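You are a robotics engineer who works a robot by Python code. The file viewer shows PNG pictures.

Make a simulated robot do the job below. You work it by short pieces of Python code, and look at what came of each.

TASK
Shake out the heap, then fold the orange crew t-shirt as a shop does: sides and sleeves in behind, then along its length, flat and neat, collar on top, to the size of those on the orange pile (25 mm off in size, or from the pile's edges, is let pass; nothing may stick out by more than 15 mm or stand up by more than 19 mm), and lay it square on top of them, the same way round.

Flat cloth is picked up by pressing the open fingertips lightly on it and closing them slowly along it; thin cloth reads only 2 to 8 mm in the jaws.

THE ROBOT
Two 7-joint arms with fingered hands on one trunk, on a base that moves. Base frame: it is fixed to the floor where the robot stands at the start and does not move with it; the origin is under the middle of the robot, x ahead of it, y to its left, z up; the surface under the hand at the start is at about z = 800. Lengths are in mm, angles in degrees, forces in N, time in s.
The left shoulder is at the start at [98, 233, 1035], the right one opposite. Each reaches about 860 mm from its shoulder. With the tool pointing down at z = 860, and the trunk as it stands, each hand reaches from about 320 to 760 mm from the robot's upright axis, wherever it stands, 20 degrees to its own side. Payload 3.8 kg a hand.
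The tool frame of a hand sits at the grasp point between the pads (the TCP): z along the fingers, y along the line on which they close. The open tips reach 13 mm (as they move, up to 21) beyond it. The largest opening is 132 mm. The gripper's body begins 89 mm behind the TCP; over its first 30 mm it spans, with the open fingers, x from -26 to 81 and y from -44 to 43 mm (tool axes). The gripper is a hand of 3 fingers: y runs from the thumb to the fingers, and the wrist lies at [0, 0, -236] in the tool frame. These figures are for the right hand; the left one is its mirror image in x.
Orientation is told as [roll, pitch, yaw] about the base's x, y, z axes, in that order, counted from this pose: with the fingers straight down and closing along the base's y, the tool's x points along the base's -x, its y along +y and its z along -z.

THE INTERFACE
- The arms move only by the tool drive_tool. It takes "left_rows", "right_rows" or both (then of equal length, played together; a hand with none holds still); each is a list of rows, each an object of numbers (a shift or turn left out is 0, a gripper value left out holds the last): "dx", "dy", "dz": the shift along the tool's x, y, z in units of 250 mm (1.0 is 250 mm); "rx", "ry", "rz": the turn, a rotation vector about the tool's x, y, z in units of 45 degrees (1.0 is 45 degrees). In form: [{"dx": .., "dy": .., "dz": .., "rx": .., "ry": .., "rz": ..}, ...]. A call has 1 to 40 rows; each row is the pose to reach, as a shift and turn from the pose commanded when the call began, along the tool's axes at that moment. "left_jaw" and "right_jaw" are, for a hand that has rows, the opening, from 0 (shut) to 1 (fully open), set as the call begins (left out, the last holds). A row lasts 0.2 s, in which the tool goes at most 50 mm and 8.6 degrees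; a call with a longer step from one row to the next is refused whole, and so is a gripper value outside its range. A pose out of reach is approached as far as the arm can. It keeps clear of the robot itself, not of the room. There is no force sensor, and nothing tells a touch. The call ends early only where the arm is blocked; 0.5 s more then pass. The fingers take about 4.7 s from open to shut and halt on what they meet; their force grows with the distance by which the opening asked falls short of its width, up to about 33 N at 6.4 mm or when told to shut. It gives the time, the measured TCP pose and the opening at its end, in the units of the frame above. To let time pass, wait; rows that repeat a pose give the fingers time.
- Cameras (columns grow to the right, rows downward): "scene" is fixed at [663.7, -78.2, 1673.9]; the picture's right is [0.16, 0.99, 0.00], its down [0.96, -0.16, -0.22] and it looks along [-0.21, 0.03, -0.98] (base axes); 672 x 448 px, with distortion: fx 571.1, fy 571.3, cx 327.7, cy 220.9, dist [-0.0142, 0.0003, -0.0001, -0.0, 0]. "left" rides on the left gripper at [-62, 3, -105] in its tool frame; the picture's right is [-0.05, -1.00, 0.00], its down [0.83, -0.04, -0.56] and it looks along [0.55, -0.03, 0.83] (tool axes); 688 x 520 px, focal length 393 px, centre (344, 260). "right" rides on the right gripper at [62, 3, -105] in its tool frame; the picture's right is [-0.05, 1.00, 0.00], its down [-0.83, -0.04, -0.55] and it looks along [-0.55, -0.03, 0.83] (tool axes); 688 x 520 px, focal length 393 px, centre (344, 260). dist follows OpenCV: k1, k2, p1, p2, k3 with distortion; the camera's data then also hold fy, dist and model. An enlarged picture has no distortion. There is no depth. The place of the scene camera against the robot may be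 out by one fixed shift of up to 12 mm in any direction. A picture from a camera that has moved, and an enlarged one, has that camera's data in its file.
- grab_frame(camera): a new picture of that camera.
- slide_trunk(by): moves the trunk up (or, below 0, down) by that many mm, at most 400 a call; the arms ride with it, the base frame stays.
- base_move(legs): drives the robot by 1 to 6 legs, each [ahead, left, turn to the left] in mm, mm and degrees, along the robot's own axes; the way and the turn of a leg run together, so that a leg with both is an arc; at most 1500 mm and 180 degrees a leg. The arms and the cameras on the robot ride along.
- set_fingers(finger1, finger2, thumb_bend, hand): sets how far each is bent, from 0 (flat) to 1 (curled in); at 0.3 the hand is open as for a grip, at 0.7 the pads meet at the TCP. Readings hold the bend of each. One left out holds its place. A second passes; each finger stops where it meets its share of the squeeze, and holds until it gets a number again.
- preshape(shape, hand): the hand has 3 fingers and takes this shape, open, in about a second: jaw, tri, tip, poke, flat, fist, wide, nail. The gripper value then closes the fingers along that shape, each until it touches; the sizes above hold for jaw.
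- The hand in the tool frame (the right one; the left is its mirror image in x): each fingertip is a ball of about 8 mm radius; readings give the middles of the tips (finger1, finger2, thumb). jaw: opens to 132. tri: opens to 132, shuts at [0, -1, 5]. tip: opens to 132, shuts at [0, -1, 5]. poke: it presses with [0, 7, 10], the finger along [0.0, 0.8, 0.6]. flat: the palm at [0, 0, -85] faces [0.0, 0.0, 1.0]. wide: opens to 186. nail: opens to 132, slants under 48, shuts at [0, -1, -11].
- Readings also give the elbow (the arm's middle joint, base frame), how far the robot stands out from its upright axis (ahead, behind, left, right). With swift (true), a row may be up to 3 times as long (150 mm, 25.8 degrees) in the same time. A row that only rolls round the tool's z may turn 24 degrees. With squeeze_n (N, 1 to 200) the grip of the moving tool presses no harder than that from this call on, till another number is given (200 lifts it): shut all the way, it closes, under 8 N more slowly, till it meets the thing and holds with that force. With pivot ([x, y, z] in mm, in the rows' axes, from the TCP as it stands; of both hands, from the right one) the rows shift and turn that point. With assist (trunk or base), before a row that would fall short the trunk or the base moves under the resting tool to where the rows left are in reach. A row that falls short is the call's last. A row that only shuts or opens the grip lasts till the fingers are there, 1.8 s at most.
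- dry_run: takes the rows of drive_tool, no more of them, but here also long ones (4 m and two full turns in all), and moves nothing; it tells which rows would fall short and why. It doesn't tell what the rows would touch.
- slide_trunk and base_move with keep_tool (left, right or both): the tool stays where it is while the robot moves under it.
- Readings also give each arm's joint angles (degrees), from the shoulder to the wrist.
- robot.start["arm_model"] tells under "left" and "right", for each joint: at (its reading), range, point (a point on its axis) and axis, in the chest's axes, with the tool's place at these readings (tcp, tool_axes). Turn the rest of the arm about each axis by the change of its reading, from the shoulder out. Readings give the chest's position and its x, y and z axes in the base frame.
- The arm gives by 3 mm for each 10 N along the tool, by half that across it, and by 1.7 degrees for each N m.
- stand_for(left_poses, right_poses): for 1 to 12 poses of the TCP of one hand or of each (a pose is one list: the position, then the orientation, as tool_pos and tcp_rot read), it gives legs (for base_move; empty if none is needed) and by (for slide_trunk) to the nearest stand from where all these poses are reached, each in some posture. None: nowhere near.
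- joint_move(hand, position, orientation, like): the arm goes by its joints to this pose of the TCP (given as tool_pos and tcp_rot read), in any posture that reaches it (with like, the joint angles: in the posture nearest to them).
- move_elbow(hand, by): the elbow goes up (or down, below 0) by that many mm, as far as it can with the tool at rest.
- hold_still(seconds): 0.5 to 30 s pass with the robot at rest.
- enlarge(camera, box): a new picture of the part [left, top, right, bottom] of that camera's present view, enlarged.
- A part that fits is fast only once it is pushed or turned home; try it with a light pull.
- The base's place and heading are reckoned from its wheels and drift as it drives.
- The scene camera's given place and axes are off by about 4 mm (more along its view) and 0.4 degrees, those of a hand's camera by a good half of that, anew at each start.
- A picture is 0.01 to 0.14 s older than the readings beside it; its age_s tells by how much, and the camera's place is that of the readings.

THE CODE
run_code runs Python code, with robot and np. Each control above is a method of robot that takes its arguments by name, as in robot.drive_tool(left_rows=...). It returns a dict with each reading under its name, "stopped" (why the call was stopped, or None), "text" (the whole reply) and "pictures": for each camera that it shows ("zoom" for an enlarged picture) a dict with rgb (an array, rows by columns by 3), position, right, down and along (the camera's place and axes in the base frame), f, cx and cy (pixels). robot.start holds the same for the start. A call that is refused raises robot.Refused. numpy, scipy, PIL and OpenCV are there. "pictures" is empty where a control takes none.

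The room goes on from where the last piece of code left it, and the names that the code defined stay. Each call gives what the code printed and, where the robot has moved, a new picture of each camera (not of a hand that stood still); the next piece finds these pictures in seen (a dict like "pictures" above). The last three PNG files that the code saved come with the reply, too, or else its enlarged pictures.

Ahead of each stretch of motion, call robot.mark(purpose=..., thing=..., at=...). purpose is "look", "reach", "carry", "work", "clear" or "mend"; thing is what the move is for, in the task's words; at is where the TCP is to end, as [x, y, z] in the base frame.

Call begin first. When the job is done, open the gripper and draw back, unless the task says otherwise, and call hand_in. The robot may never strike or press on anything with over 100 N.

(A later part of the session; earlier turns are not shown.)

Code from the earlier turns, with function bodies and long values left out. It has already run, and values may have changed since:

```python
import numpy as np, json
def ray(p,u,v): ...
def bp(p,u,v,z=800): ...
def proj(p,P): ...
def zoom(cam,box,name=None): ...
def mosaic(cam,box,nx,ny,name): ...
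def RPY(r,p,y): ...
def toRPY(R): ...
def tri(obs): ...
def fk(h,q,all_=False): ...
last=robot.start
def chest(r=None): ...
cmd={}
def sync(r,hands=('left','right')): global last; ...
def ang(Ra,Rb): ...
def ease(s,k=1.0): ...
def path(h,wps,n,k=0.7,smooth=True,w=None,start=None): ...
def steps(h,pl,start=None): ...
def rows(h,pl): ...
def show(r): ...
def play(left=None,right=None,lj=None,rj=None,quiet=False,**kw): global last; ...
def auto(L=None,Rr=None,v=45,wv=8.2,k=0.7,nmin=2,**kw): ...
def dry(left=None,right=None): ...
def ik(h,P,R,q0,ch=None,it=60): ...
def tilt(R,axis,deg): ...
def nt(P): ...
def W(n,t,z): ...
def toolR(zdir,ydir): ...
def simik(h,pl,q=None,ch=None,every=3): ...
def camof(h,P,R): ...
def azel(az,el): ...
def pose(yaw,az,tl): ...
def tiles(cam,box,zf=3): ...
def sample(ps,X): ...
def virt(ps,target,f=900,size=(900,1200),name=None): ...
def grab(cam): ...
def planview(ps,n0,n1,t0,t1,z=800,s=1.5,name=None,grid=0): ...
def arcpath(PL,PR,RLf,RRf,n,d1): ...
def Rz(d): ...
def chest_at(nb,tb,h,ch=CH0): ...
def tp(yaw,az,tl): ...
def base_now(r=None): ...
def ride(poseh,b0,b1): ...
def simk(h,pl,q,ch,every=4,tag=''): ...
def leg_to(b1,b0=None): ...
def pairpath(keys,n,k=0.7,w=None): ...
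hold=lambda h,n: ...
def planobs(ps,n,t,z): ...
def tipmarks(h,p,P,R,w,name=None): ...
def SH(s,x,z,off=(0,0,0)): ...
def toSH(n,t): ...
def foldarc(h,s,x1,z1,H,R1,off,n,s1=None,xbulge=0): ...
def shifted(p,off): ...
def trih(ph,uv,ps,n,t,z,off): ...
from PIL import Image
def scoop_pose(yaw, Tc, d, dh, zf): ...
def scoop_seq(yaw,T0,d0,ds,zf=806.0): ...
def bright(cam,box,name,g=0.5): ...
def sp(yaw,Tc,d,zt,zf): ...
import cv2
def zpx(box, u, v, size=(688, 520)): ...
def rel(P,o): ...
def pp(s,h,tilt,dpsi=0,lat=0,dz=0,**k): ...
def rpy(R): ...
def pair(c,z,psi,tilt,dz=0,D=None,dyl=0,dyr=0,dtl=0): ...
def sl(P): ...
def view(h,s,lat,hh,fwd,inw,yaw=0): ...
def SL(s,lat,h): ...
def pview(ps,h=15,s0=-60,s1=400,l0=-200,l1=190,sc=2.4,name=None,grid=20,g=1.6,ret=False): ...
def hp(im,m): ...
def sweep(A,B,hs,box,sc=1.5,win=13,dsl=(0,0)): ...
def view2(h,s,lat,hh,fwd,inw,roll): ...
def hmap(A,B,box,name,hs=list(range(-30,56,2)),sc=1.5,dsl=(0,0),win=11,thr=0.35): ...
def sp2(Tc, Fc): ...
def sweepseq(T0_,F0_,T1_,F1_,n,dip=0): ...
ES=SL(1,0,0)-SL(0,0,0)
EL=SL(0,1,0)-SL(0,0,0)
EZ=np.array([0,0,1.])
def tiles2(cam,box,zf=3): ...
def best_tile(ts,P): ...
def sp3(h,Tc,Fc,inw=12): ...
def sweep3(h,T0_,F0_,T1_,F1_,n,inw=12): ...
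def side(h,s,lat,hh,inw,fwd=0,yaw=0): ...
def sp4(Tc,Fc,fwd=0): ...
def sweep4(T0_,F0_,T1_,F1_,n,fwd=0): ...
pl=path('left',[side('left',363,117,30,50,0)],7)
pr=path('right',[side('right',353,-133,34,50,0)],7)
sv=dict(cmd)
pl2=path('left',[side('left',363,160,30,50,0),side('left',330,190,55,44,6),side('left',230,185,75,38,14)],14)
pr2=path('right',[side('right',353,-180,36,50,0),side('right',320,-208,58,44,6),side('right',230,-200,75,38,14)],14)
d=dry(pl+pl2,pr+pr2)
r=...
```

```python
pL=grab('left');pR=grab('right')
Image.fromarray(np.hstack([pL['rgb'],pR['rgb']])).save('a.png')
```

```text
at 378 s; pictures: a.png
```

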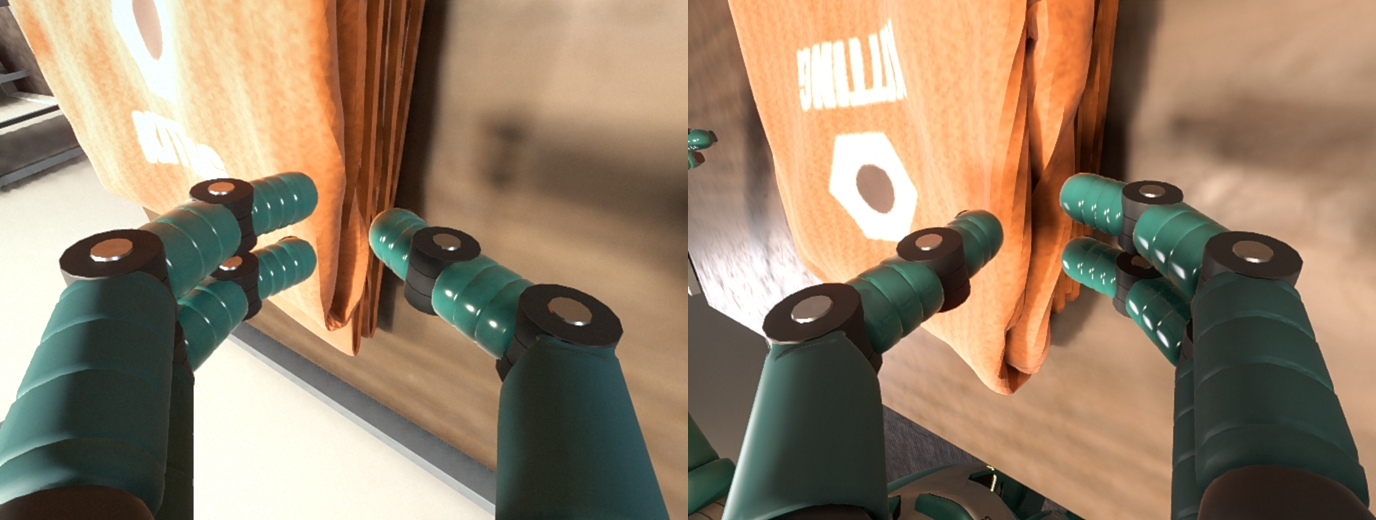

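```python
a=bright('left',[270,230,440,380],'a.png',0.8); b=bright('right',[260,0,460,150],'b.png',0.8)
for nm,p in(('L',pL),('R',pR)): print(nm,np.round(sl(np.array(p['position'])),1))
for (u,v) in[(330,328),(355,355),(365,337),(343,290),(352,320)]:
    print((u,v),[np.round(sl(bp(pL,u,v,860+h)),0) for h in(-10,0,10,20)])
```

```text
(h, pl, q, ch, every=4, tag='')
L [311. 242. 145.]
R [ 189. -270.  167.]
(330, 328) [array([ 19., 101., -10.]), array([ 38., 110.,   0.]), array([ 56., 119.,  10.]), array([ 75., 128.,  20.])]
(355, 355) [array([  2., 129., -10.]), array([ 22., 136.,   0.]), array([ 42., 144.,  10.]), array([ 62., 151.,  20.])]
(365, 337) [array([ 39., 139., -10.]), array([ 56., 146.,   0.]), array([ 74., 152.,  10.]), array([ 91., 159.,  20.])]
(343, 290) [array([ 82., 117., -10.]), array([ 97., 125.,   0.]), array([111., 133.,  10.]), array([126., 141.,  20.])]
(352, 320) [array([ 51., 125., -10.]), array([ 68., 133.,   0.]), array([ 84., 141.,  10.]), array([101., 148.,  20.])]
at 378 s; pictures: a.png, b.png
```

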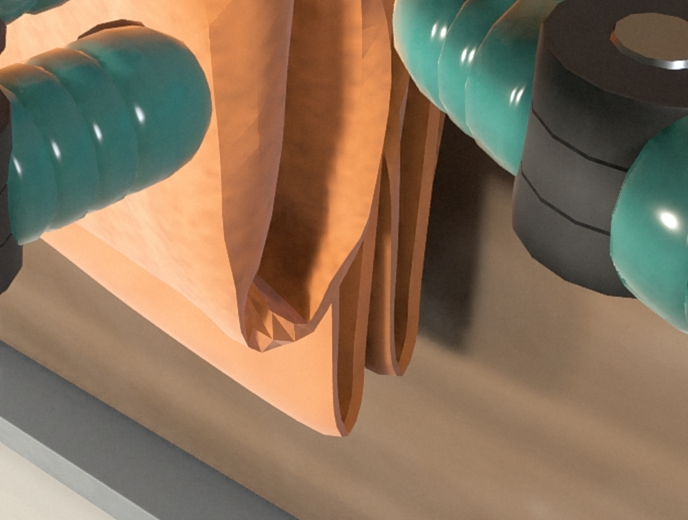

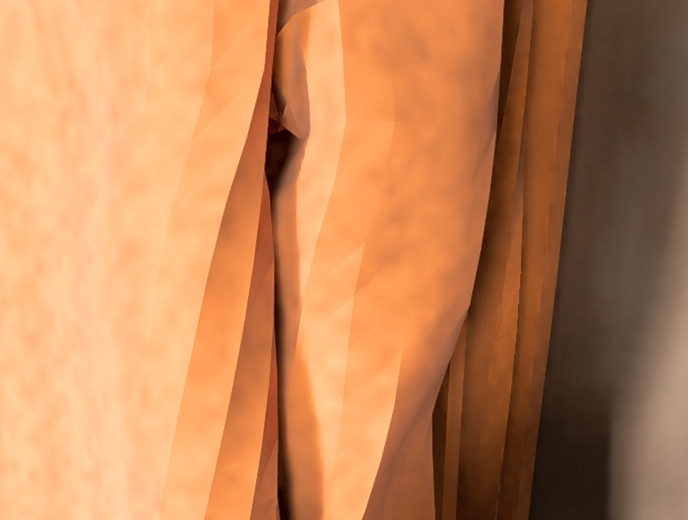

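```python
robot.mark(purpose='reach',thing='fold corners of the orange t-shirt',at=[float(v) for v in side('left',110,175,60,45,10)[0]])
nb,tb,hd=base_now(); print(leg_to((152,tb,hd)))
r=robot.base_move(legs=[leg_to((152,tb,hd))]); sync(r); print(r['stopped'],base_now(),sl(cmd['left'][0]).round(1),sl(cmd['right'][0]).round(1))
pl=path('left',[side('left',105,178,55,45,12)],6); pr=path('right',[side('right',105,-195,55,45,12)],6)
d=dry(pl,pr)
```

```text
[48.622735282891824, 10.984361581613742, 0.0]
None (np.float64(149.72325832376393), np.float64(-453.36378981664984), np.float64(-13.030000000000001)) [182. 196.  75.] [ 182. -190.   76.]
every row is in reach
left fingertips at the last pose, as now bent (base frame): [[676.0, -646.0, 921.0], [698.0, -656.0, 924.0], [700.0, -631.0, 900.0]]
right fingertips at the last pose, as now bent (base frame): [[530.0, -984.0, 901.0], [510.0, -972.0, 897.0], [529.0, -955.0, 924.0]]
at 379 s; pictures: scene, right, left
```

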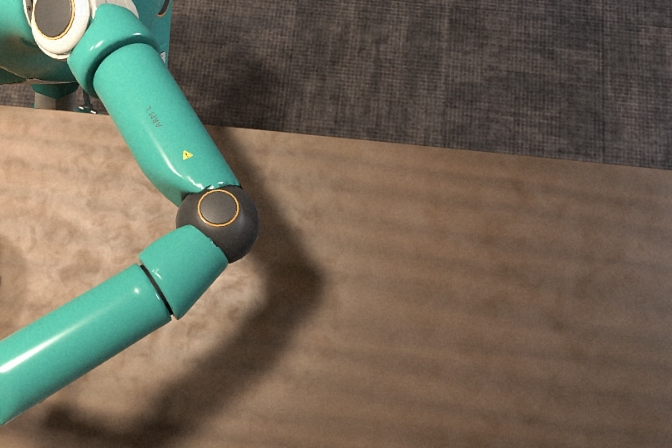

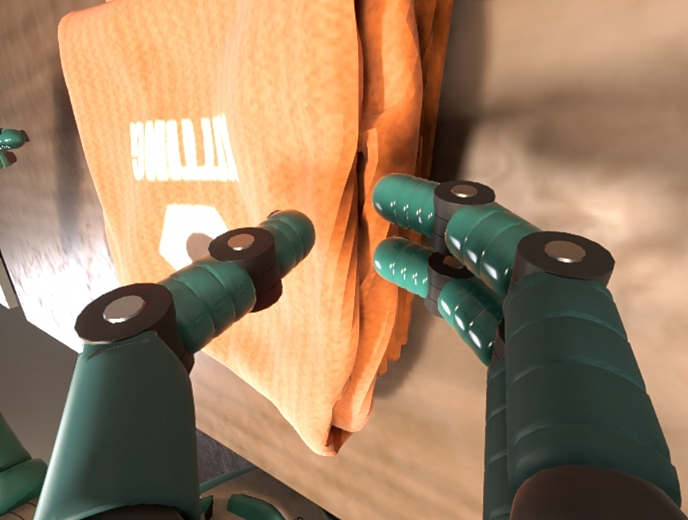

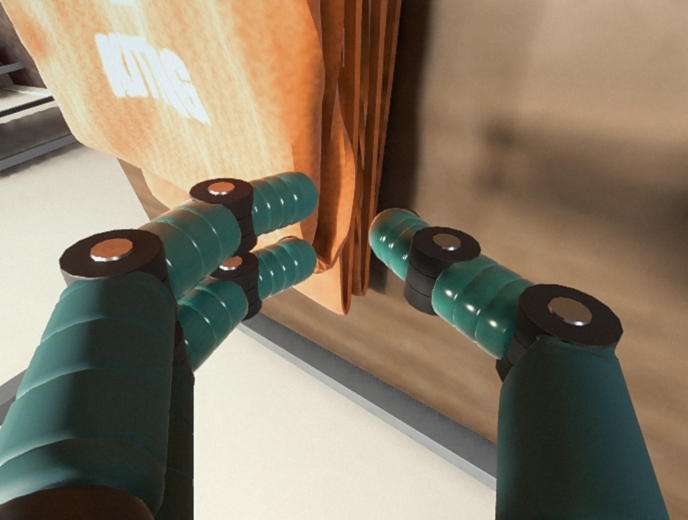

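```python
pL33=seen['left'];pR33=seen['right']
zL33=zoom('left',[270,160,440,330]); 
r=play(pl,pr,lj=55,rj=55)
pL34=grab('left');pR34=grab('right')
zL34=bright('left',[240,60,470,330],'a.png',0.9); zR34=bright('right',[240,0,480,260],'b.png',0.9)
Image.fromarray(zL33['rgb']).save('c.png')
```

```text
t 380.8 stopped None
  left [694.6, -638.0, 915.0] [44.8, 8.6, 155.8] w 54.6 q [100.5, 65.4, -47.5, 68.8, 117.0, -76.0, -65.1]
  right [522.5, -969.5, 914.1] [-45.2, 8.5, 149.0] w 54.3 q [115.3, 71.2, -77.8, 64.8, -41.2, 69.1, -77.9]
at 381 s; pictures: scene, right, left, a.png, b.png, c.png
```

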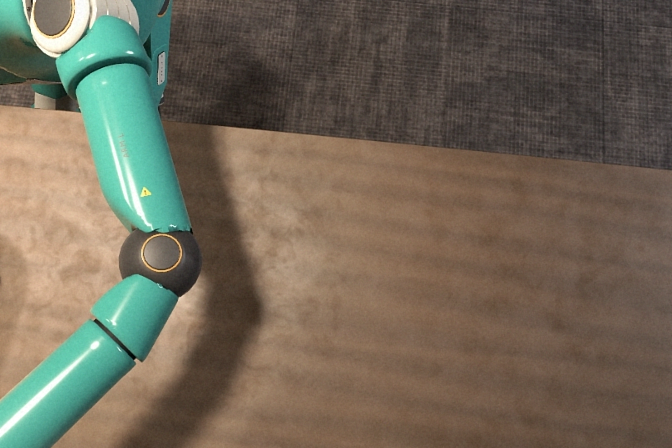

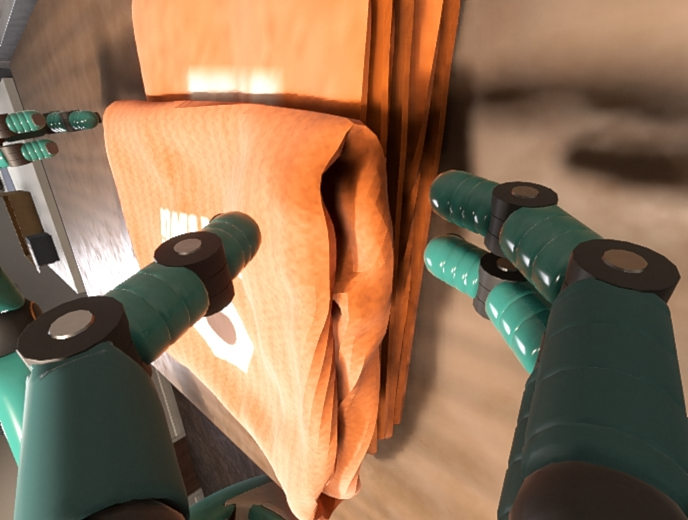

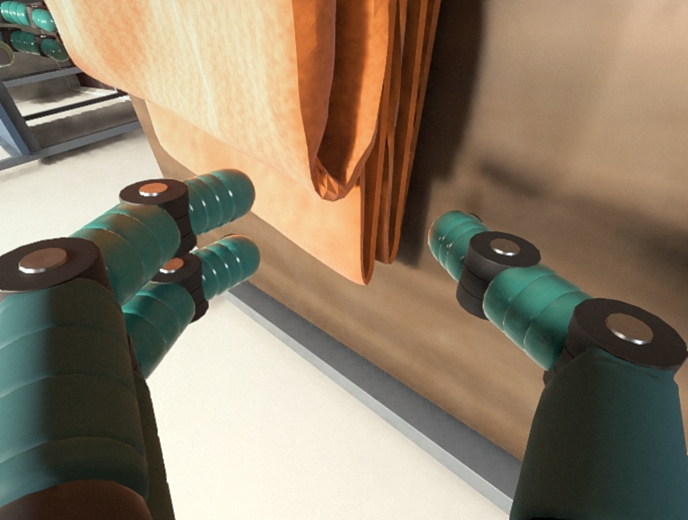

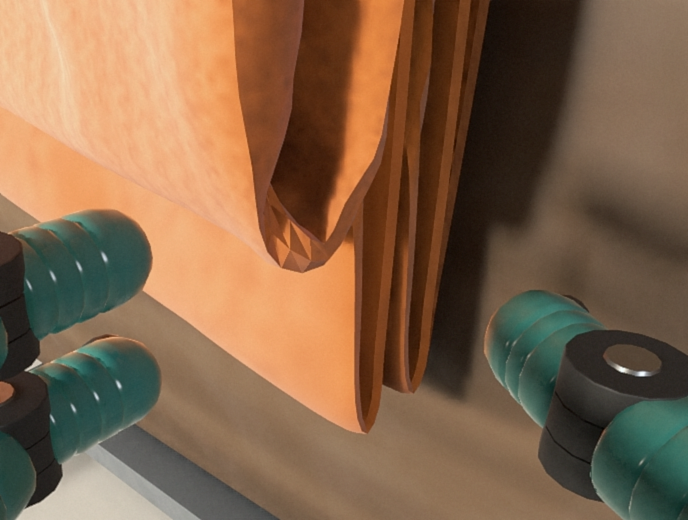

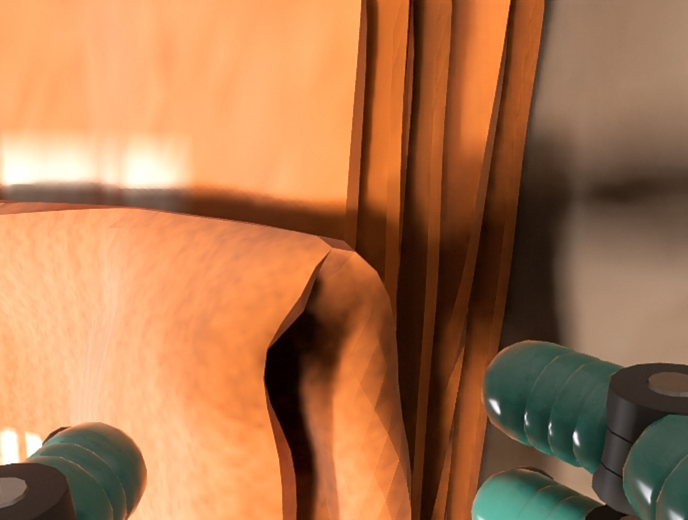

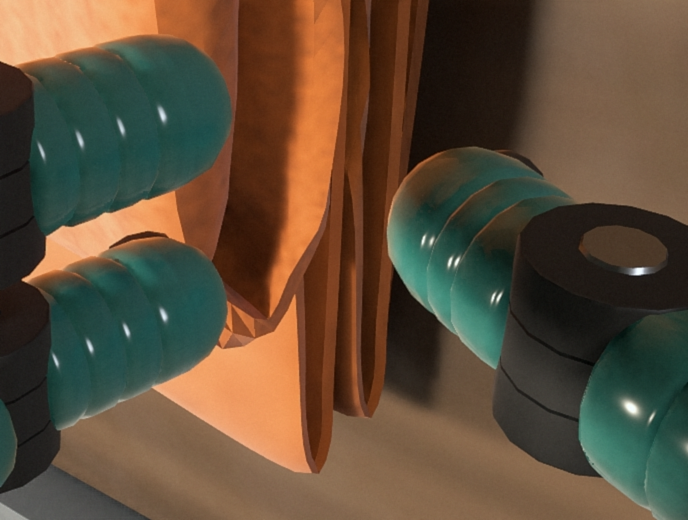

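```python
def T3(nm,obs):
    X,e=tri(obs); print(nm,sl(X).round(1),np.round(e,1)); return X
T3('pile corner',[(a,345,435),(zL33,316,472),(zL34,366,432)])
T3('pile corner 33/34',[(zL33,316,472),(zL34,366,432)])
T3('pile2 corner',[(a,400,375),(zL33,368,416),(zL34,413,391)])
T3('notch',[(a,308,322),(zL33,268,318),(zL34,322,243)])
T3('top notch',[(a,257,275),(zL34,271,184)])
T3('kink',[(a,362,240),(zL33,322,228),(zL34,378,165)])
T3('apex',[(a,262,350),(zL33,222,347),(zL34,283,266)])
T3('apex2',[(a,312,332),(zL33,273,331),(zL34,325,261)])
# right
print(sl(np.array(pR34['position'])).round(1),sl(np.array(pR33['position'])).round(1))
T3('R notch lower',[(pR34,336,293),(pR33,357,152)])
T3('R notch lower b',[(pR34,336,293),(pR,343,36)])
for nm,(u,v) in dict(apexR=(355,123),bot1=(378,140),bot2=(386,170),bot3=(390,240),top1=(340,153),top2=(322,180),pileedge=(362,60),pileedge2=(360,110),pe3=(368,5)).items():
    print(nm,[sl(bp(pR34,u,v,860+h)).round(0) for h in(-10,0,10,20,30)])
Image.fromarray(np.hstack([cv2.resize(pR33['rgb'][0:260,240:480],None,fx=3,fy=3,interpolation=cv2.INTER_CUBIC),cv2.resize(pR34['rgb'][90:350,240:480],None,fx=3,fy=3,interpolation=cv2.INTER_CUBIC)])).save('a.png')
```

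```text
pile corner [  1. 130. -11.] [0.8 0.9 1.7]
pile corner 33/34 [ -2. 128. -13.] [1.3 1.3]
pile2 corner [ 10. 133. -30.] [0.7 1.1 1.7]
notch [ 91. 141.  18.] [0.5 0.7 1. ]
top notch [104. 133.  24.] [0.1 0.1]
kink [106. 144.   4.] [1.1 1.1 1.4]
apex [ 86. 136.  26.] [0.6 1.  1.5]
apex2 [ 85. 140.  17.] [0.4 0.6 0.8]
[  58. -275.  135.] [ 141. -259.  167.]
R notch lower [ 166. -142.    5.] [1.1 1.1]
R notch lower b [ 163. -145.    8.] [1.5 1.5]
apexR [array([  79., -137.,  -10.]), array([  78., -147.,    0.]), array([  76., -156.,   10.]), array([  75., -166.,   20.]), array([  73., -175.,   30.])]
bot1 [array([  86., -152.,  -10.]), array([  84., -161.,    0.]), array([  82., -169.,   10.]), array([  80., -178.,   20.]), array([  78., -186.,   30.])]
bot2 [array([  98., -158.,  -10.]), array([  96., -166.,    0.]), array([  93., -174.,   10.]), array([  90., -182.,   20.]), array([  87., -190.,   30.])]
bot3 [array([ 132., -163.,  -10.]), array([ 127., -171.,    0.]), array([ 122., -178.,   10.]), array([ 117., -186.,   20.]), array([ 112., -194.,   30.])]
top1 [array([  95., -127.,  -10.]), array([  92., -137.,    0.]), array([  90., -148.,   10.]), array([  87., -158.,   20.]), array([  85., -168.,   30.])]
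top2 [array([ 111., -113.,  -10.]), array([ 108., -124.,    0.]), array([ 104., -135.,   10.]), array([ 100., -147.,   20.]), array([  97., -158.,   30.])]
pileedge [array([  52., -141.,  -10.]), array([  53., -150.,    0.]), array([  53., -159.,   10.]), array([  53., -169.,   20.]), array([  54., -178.,   30.])]
pileedge2 [array([  73., -140.,  -10.]), array([  72., -150.,    0.]), array([  71., -159.,   10.]), array([  70., -168.,   20.]), array([  69., -178.,   30.])]
pe3 [array([  32., -143.,  -10.]), array([  33., -153.,    0.]), array([  35., -162.,   10.]), array([  37., -171.,   20.]), array([  39., -180.,   30.])]
at 381 s; pictures: a.png
```

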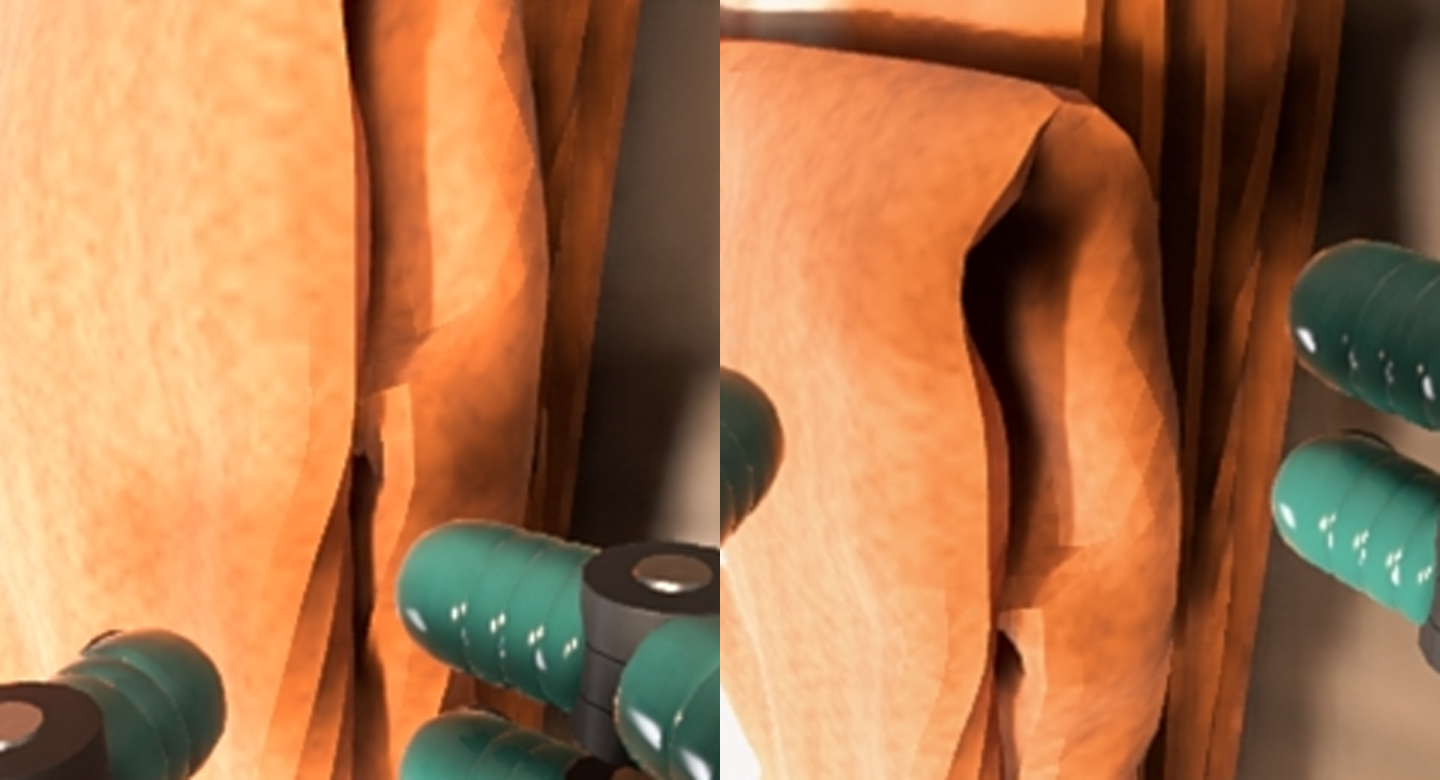

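```python
for (u,v,h) in [(364,50,-6),(367,50,-9),(382,50,-16),(386,50,-22),(400,50,-30),(404,50,-33),(411,50,-38),(436,50,-48),(453,50,-61)]:
    print((u,v,h),sl(bp(pR34,u,v,860+h)).round(0))
print('fold silhouette R', [sl(bp(pR34,u,v,860+10)).round(0) for u,v in[(330,116),(280,107),(230,102),(160,101),(110,102)]])
print('fold shadow R', [sl(bp(pR34,u,v,860-5)).round(0) for u,v in[(330,116),(280,107),(230,102),(160,101)]])
print('fold silhouette L', [sl(bp(pL34,u,v,860+22)).round(0) for u,v in[(300,177),(250,153),(200,128),(130,98),(90,75)]])
for (u,v,h) in [(362,200,-6),(372,200,-12),(378,200,-20),(392,200,-30),(402,200,-42),(411,200,-61)]:
    print('L',(u,v,h),sl(bp(pL34,u,v,860+h)).round(0))
def csweep(Tl,Fl,n,fwd,rate=5.5):
    # Tl,Fl: lists of waypoints of the tip centres (same length); parametrised by the closing of the gap
    Tl=np.array(Tl,float);Fl=np.array(Fl,float); D=np.linalg.norm(Fl-Tl,axis=1); out=[]
    for k in range(1,n+1):
        d=max(D[-1],D[0]-rate*k)
        Tt=[np.interp(-d,-D,Tl[:,i]) for i in range(3)]; Ff=[np.interp(-d,-D,Fl[:,i]) for i in range(3)]
        out.append(sp4(Tt,Ff,fwd)[:2])
    return out
for fw in(12,20):
  for ang_ in (54,48):
    c,s_=np.cos(np.radians(ang_)),np.sin(np.radians(ang_))
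    L1=sp4((103,126,5),(103,126-19*c,5+19*s_),fw)[:2]; R1=sp4((100,-141+19*c,5+19*s_),(100,-141,5),fw)[:2]
    L2=(L1[0]-ES*84,L1[1]); R2=(R1[0]-ES*80,R1[1])
    print(fw,ang_); d=dry([L1,L2,(L2[0]+EL*45,L2[1])],[R1,R2,(R2[0]-EL*45,R2[1])])
print([j['range'] for j in robot.start['arm_model']['left']['joints']] if 'joints' in robot.start['arm_model']['left'] else robot.start['arm_model']['left'])
```

```text
(364, 50, -6) [  49. -146.   -6.]
(367, 50, -9) [  48. -145.   -9.]
(382, 50, -16) [  48. -147.  -16.]
(386, 50, -22) [  48. -144.  -22.]
(400, 50, -30) [  48. -146.  -30.]
(404, 50, -33) [  47. -146.  -33.]
(411, 50, -38) [  47. -147.  -38.]
(436, 50, -48) [  47. -154.  -48.]
(453, 50, -61) [  46. -155.  -61.]
fold silhouette R [array([  75., -141.,   10.]), array([  73., -105.,   10.]), array([ 73., -57.,  10.]), array([77., 43., 10.]), array([ 83., 161.,  10.])]
fold shadow R [array([  77., -125.,   -5.]), array([ 75., -84.,  -5.]), array([ 75., -31.,  -5.]), array([79., 81., -5.])]
fold silhouette L [array([ 88., 117.,  22.]), array([86., 77., 22.]), array([84., 26., 22.]), array([ 76., -79.,  22.]), array([  75., -161.,   22.])]
L (362, 200, -6) [ 68. 131.  -6.]
L (372, 200, -12) [ 66. 133. -12.]
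L (378, 200, -20) [ 61. 130. -20.]
L (392, 200, -30) [ 57. 132. -30.]
L (402, 200, -42) [ 50. 130. -42.]
L (411, 200, -61) [ 38. 124. -61.]
12 54
every row is in reach
left fingertips at the last pose, as now bent (base frame): [[744.0, -704.0, 899.0], [766.0, -711.0, 902.0], [774.0, -670.0, 844.0]]
right fingertips at the last pose, as now bent (base frame): [[604.0, -1021.0, 845.0], [585.0, -1006.0, 842.0], [614.0, -977.0, 902.0]]
12 48
every row is in reach
left fingertips at the last pose, as now bent (base frame): [[742.0, -707.0, 896.0], [765.0, -714.0, 899.0], [775.0, -668.0, 845.0]]
right fingertips at the last pose, as now bent (base frame): [[604.0, -1023.0, 847.0], [584.0, -1008.0, 844.0], [615.0, -974.0, 899.0]]
20 54
every row is in reach
left fingertips at the last pose, as now bent (base frame): [[743.0, -705.0, 898.0], [767.0, -710.0, 903.0], [774.0, -669.0, 844.0]]
right fingertips at the last pose, as now bent (base frame): [[603.0, -1022.0, 846.0], [587.0, -1005.0, 841.0], [614.0, -977.0, 902.0]]
20 48
every row is in reach
left fingertips at the last pose, as now bent (base frame): [[742.0, -708.0, 895.0], [765.0, -713.0, 900.0], [775.0, -668.0, 845.0]]
right fingertips at the last pose, as now bent (base frame): [[603.0, -1023.0, 848.0], [585.0, -1008.0, 843.0], [615.0, -974.0, 899.0]]
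{'at': [133.08, 63.37, -65.87, 105.51, -66.53, 104.92, -13.46], 'range': [[-66.0, 170.0], [-23.0, 147.0], [-147.0, 147.0], [2.0, 144.0], [-164.0, 164.0], [-115.0, 115.0], [-172.0, 172.0]], 'point': [[20.0, 173.9, 0.0], [34.9, 232.8, 32.8], [83.8, 285.9, 97.1], [203.9, 385.5, 262.8], [225.6, 305.0, 317.5], [237.6, 114.4, 384.5], [266.1, 114.7, 337.5]], 'axis': [[0.0, -0.9553, -0.2955], [-0.683, -0.2159, 0.6978], [-0.5057, -0.5496, -0.665], [0.8388, -0.1329, -0.528], [-0.0592, 0.9417, -0.3311], [0.8306, 0.2305, 0.507], [-0.5199, -0.0057, 0.8542]], 'slides': [False, False, False, False, False, False, False], 'tcp': [360.4, 115.8, 182.6], 'tool_axes': [[-0.8542, 0.0024, -0.5199], [-0.0009, 1.0, 0.0061], [0.5199, 0.0057, -0.8542]]}
at 381 s; pictures: scene
```

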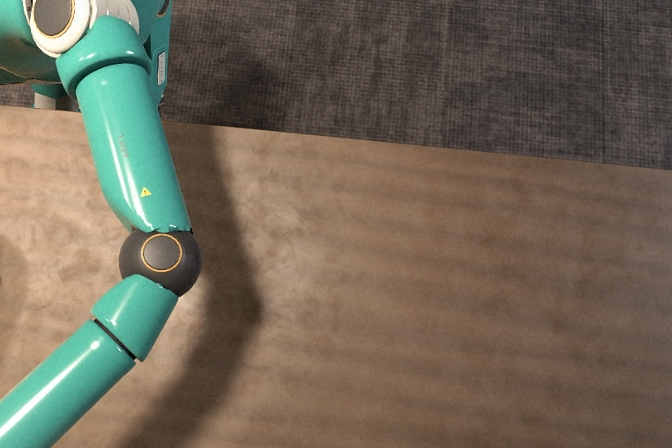

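```python
FW=10
def LP(s,lat,h,a,d=71):  # left: thumb centre given
    return (s,lat,h),(s,lat-d*np.cos(np.radians(a)),h+d*np.sin(np.radians(a)))
def RP(s,lat,h,a,d=71):  # right: finger centre given
    return (s,lat+d*np.cos(np.radians(a)),h+d*np.sin(np.radians(a))),(s,lat,h)
Lw=[sp4(*LP(104,166,-4,51),FW)[:2],sp4(*LP(104,156,-12,52),FW)[:2],sp4(*LP(104,142,-12,53),FW)[:2]]
Rw=[sp4(*RP(101,-192,-6,51),FW)[:2],sp4(*RP(101,-180,-16,52),FW)[:2],sp4(*RP(101,-158,-16,53),FW)[:2]]
pl=path('left',Lw,9,w=[1.3,0.6,0.8]); pr=path('right',Rw,9,w=[1.3,0.6,0.8])
print(steps('left',pl),steps('right',pr))
d=dry(pl,pr)
if d['text'].startswith('every row'):
    robot.mark(purpose='reach',thing='fold corners of the orange t-shirt',at=[float(v) for v in Lw[-1][0]])
    r=play(pl,pr)
    pL35=grab('left');pR35=grab('right')
    zL35=bright('left',[220,70,500,300],'a.png',0.8); zR35=bright('right',[220,70,500,330],'b.png',0.8)
```

```text
(np.float64(11.261562370119188), np.float64(2.270355005289685)) (np.float64(10.926139500982599), np.float64(2.254303151123019))
every row is in reach
left fingertips at the last pose, as now bent (base frame): [[647.0, -704.0, 903.0], [670.0, -712.0, 905.0], [679.0, -670.0, 848.0]]
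right fingertips at the last pose, as now bent (base frame): [[553.0, -945.0, 845.0], [533.0, -931.0, 843.0], [562.0, -901.0, 901.0]]
t 383.0 stopped None
  left [669.2, -685.8, 878.9] [53.3, 5.8, 160.4] w 55.0 q [94.1, 62.1, -46.6, 73.7, 119.2, -64.1, -61.0]
  right [549.9, -923.7, 875.2] [-53.3, 5.9, 144.6] w 55.0 q [109.8, 68.5, -77.7, 69.6, -35.2, 57.2, -76.9]
at 383 s; pictures: scene, right, left, a.png, b.png
```

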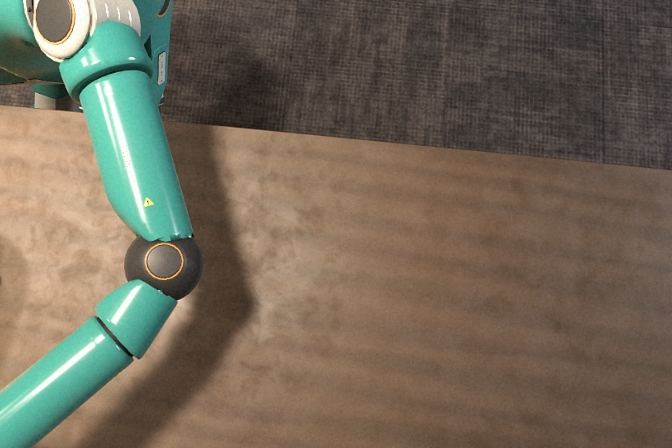

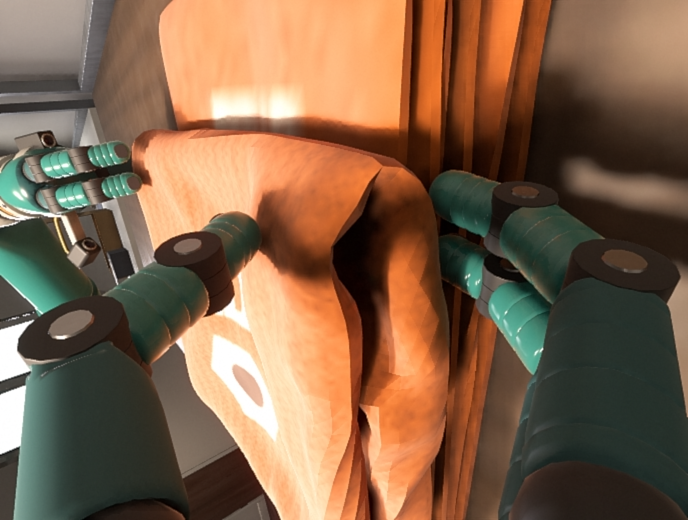

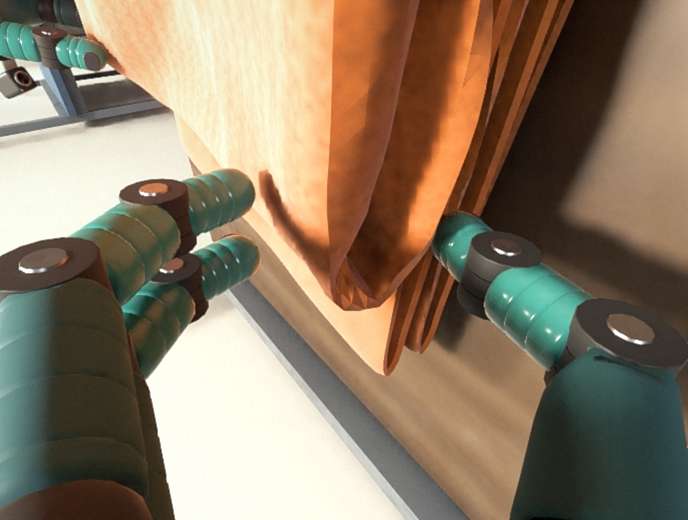

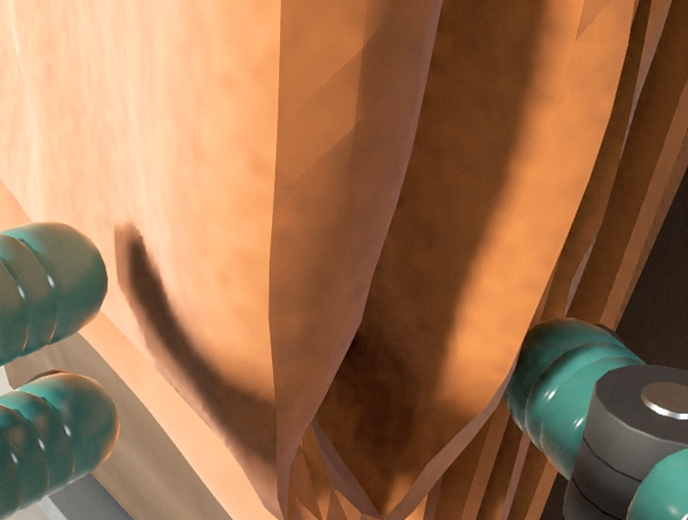

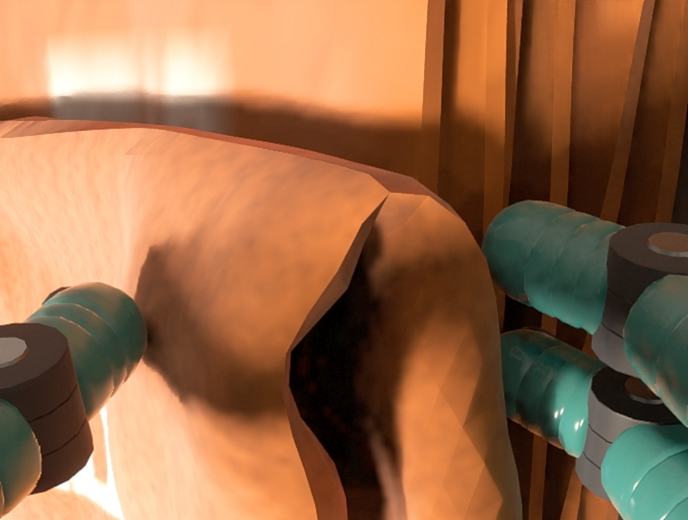

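```python
Lk=[LP(104,142,-12,53,71),LP(104,141,-3,53,55),LP(104,135,3,53,39),LP(104,127,6,53,22)]
Rk=[RP(101,-158,-16,53,71),RP(101,-157,-4,53,55),RP(101,-151,3,53,39),RP(101,-142,6,53,22)]
pl=csweep([k[0] for k in Lk],[k[1] for k in Lk],13,FW); pr=csweep([k[0] for k in Rk],[k[1] for k in Rk],13,FW)
print(steps('left',pl),steps('right',pr))
robot.mark(purpose='reach',thing='fold corners of the orange t-shirt',at=[float(v) for v in pl[-1][0]])
r=play(pl,pr,lj=0,rj=0)
print(r['left_fingertips'],r['right_fingertips'])
pL36=grab('left');pR36=grab('right')
zL36=bright('left',[200,100,500,340],'a.png',0.8); zR36=bright('right',[200,90,500,330],'b.png',0.8)
```

```text
(np.float64(1.5891579645158327), np.float64(5.377463760202557e-13)) (np.float64(2.3323803699513936), np.float64(5.730200298400506e-13))
t 386.0 stopped None
  left [669.9, -685.2, 876.8] [53.2, 5.8, 160.4] w 18.7 q [94.2, 62.3, -47.8, 73.5, 120.1, -63.5, -61.7]
  right [550.6, -922.6, 877.2] [-53.1, 6.0, 144.6] w 20.5 q [109.7, 68.3, -77.6, 69.6, -35.5, 57.2, -76.7]
[[-12.2, 1.3, 4.2], [12.4, 1.5, 4.0], [-0.1, -33.5, 4.2]] [[11.9, 29.7, 4.9], [-12.2, 34.0, 4.8], [0.1, -0.9, 2.7]]
at 387 s; pictures: scene, right, left, a.png, b.png
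```

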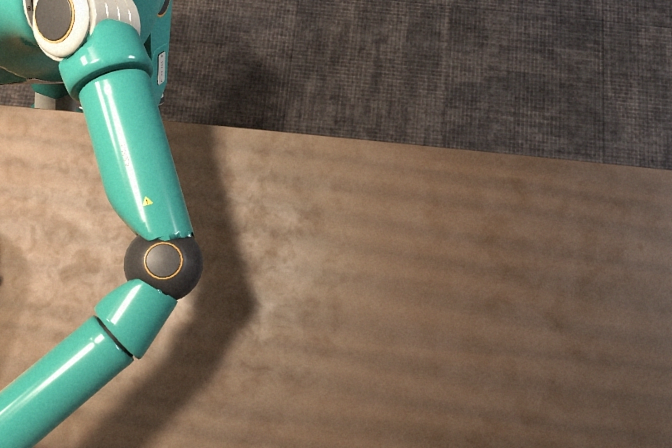

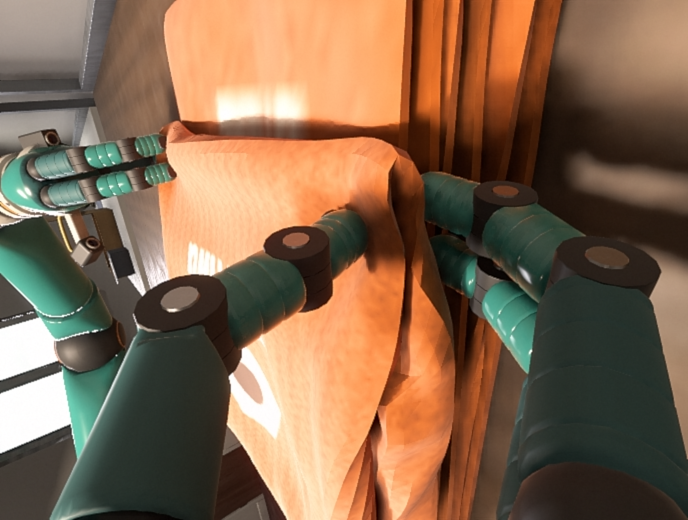

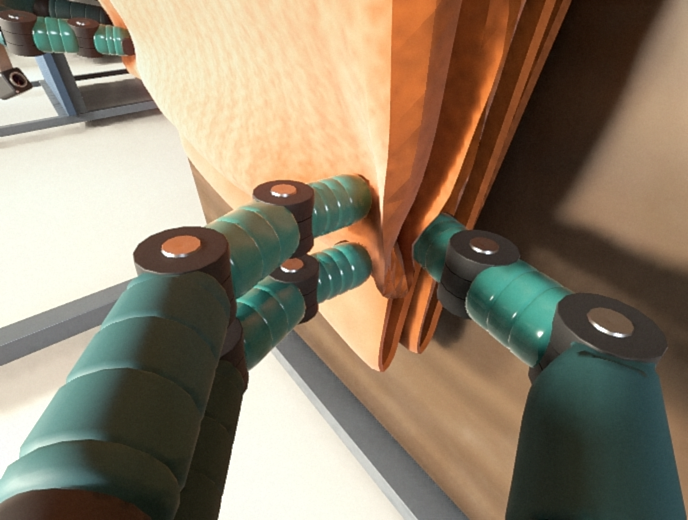

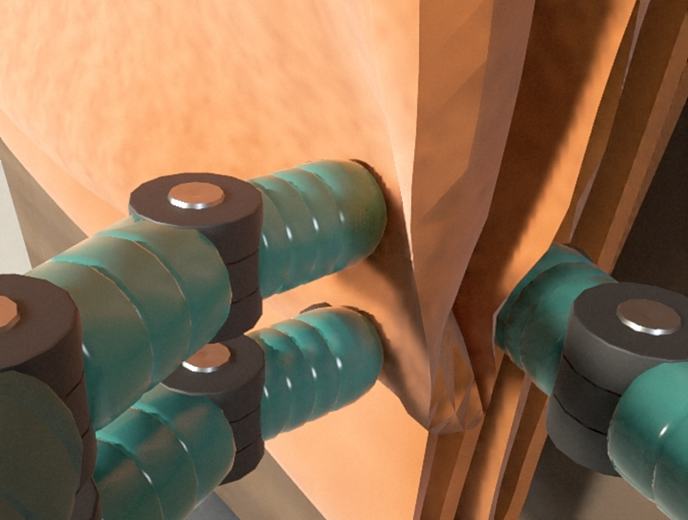

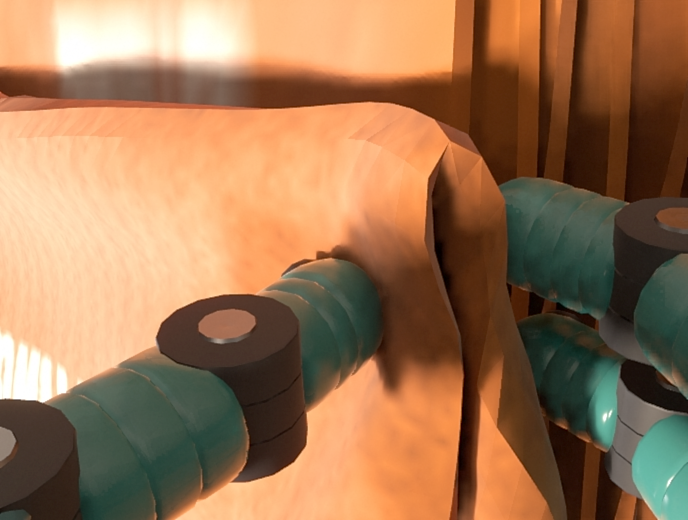

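```python
r0=robot.grab_frame(camera='left'); print(r0.get('left_fingertips'),r0.get('right_fingertips'),r0.get('left_bend'),r0.get('right_bend'))
L0,R0_=cmd['left'],cmd['right']
dz=[3,6,9,12,14,15,15,15]; din=[0,0,0,1,2,3,3,3]
pl=[(L0[0]+EZ*z-EL*i,L0[1]) for z,i in zip(dz,din)]; pr=[(R0_[0]+EZ*z+EL*i,R0_[1]) for z,i in zip(dz,din)]
robot.mark(purpose='carry',thing='orange t-shirt',at=[float(v) for v in pl[-1][0]])
r=play(pl,pr)
print(r['left_fingertips'],r['right_fingertips'])
pL37=grab('left');pR37=grab('right')
zL37=bright('left',[200,100,500,340],'a.png',0.8); zR37=bright('right',[200,90,500,330],'b.png',0.8)
```

```text
None None None None
t 389.1 stopped None
  left [667.8, -688.6, 892.1] [53.4, 5.8, 160.4] w 8.6 q [95.6, 62.4, -47.5, 73.8, 119.8, -64.3, -60.1]
  right [552.2, -918.4, 892.3] [-53.4, 5.9, 144.6] w 10.3 q [111.1, 68.5, -77.3, 69.9, -35.7, 57.8, -75.0]
[[-12.3, -4.1, 3.6], [12.2, -5.3, 3.0], [0.2, -22.8, 2.4]] [[11.5, 23.8, 4.7], [-11.5, 26.3, 5.0], [-0.2, 3.8, 2.2]]
at 389 s; pictures: scene, right, left, a.png, b.png
```

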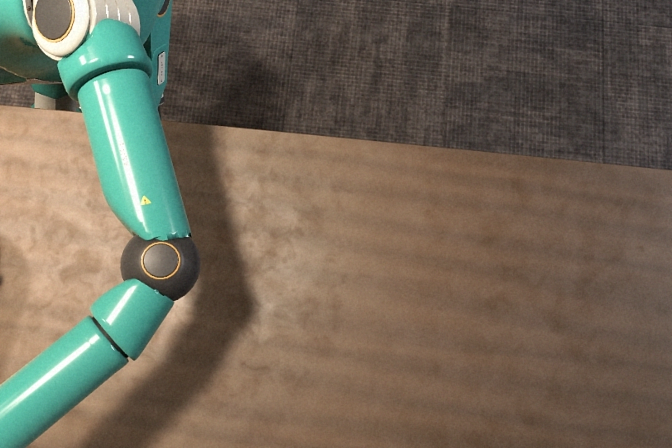

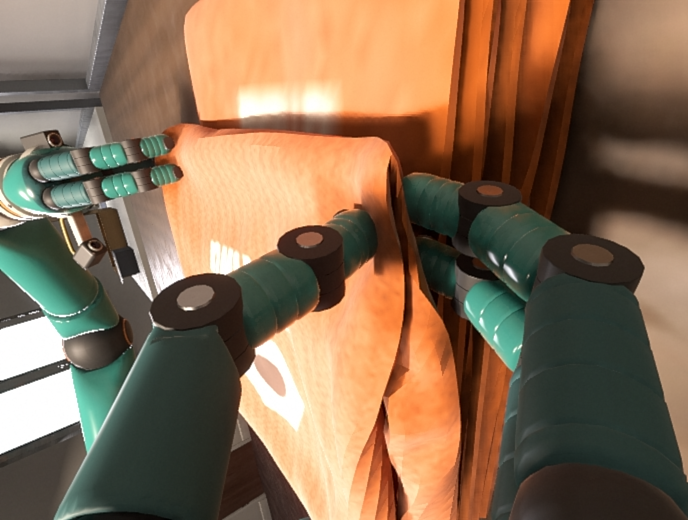

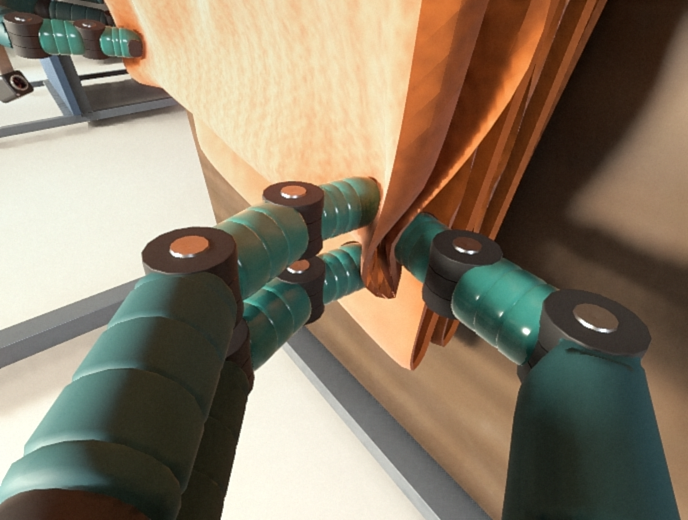

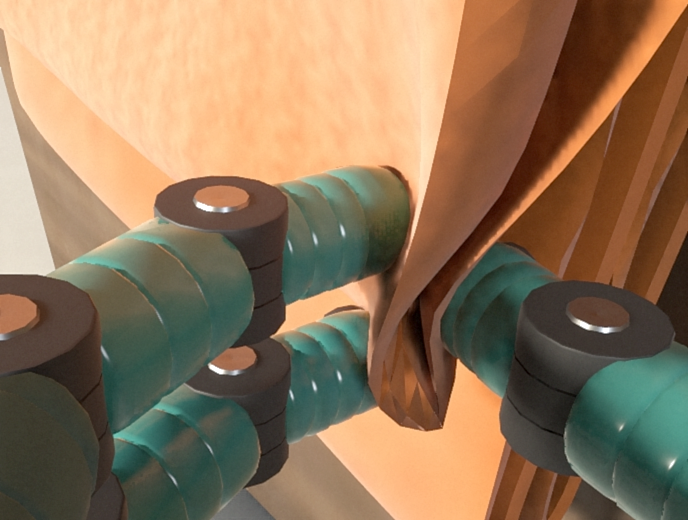

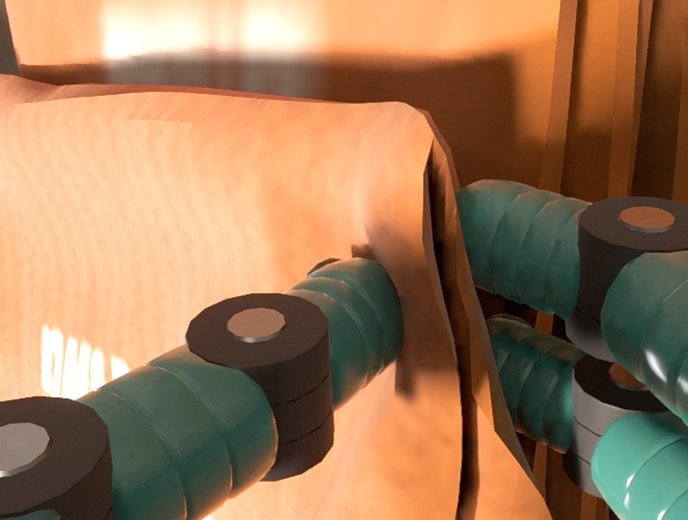

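```python
L0,R0_=cmd['left'],cmd['right']
pl=path('left',[(L0[0]-ES*80+EL*4,L0[1])],14); pr=path('right',[(R0_[0]-ES*73+EL*2,R0_[1])],14)
d=dry(pl,pr)
if d['text'].startswith('every row'):
    robot.mark(purpose='carry',thing='orange t-shirt onto the orange pile',at=[float(v) for v in pl[-1][0]])
    r=play(pl,pr)
    print(r['left_fingertips'],r['right_fingertips'])
    pL38=grab('left');pR38=grab('right')
    zL38=bright('left',[240,130,540,370],'a.png',0.8); zR38=bright('right',[260,30,560,270],'b.png',0.8)
```

```text
every row is in reach
left fingertips at the last pose, as now bent (base frame): [[730.0, -718.0, 886.0], [753.0, -726.0, 888.0], [747.0, -712.0, 872.0]]
right fingertips at the last pose, as now bent (base frame): [[624.0, -967.0, 871.0], [604.0, -954.0, 867.0], [618.0, -951.0, 889.0]]
t 392.3 stopped None
  left [740.8, -721.9, 892.1] [53.3, 5.9, 160.3] w 8.6 q [107.8, 45.3, -47.6, 33.9, 117.8, -77.3, -77.5]
  right [618.5, -950.3, 892.4] [-53.3, 5.9, 144.6] w 10.3 q [114.9, 48.3, -75.7, 30.2, -35.6, 74.7, -85.6]
[[-12.3, -3.0, 2.5], [11.6, -3.9, 3.3], [0.2, -22.8, 2.4]] [[11.5, 23.8, 4.7], [-11.5, 26.3, 5.0], [0.3, 4.2, 1.0]]
at 392 s; pictures: scene, right, left, a.png, b.png
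```

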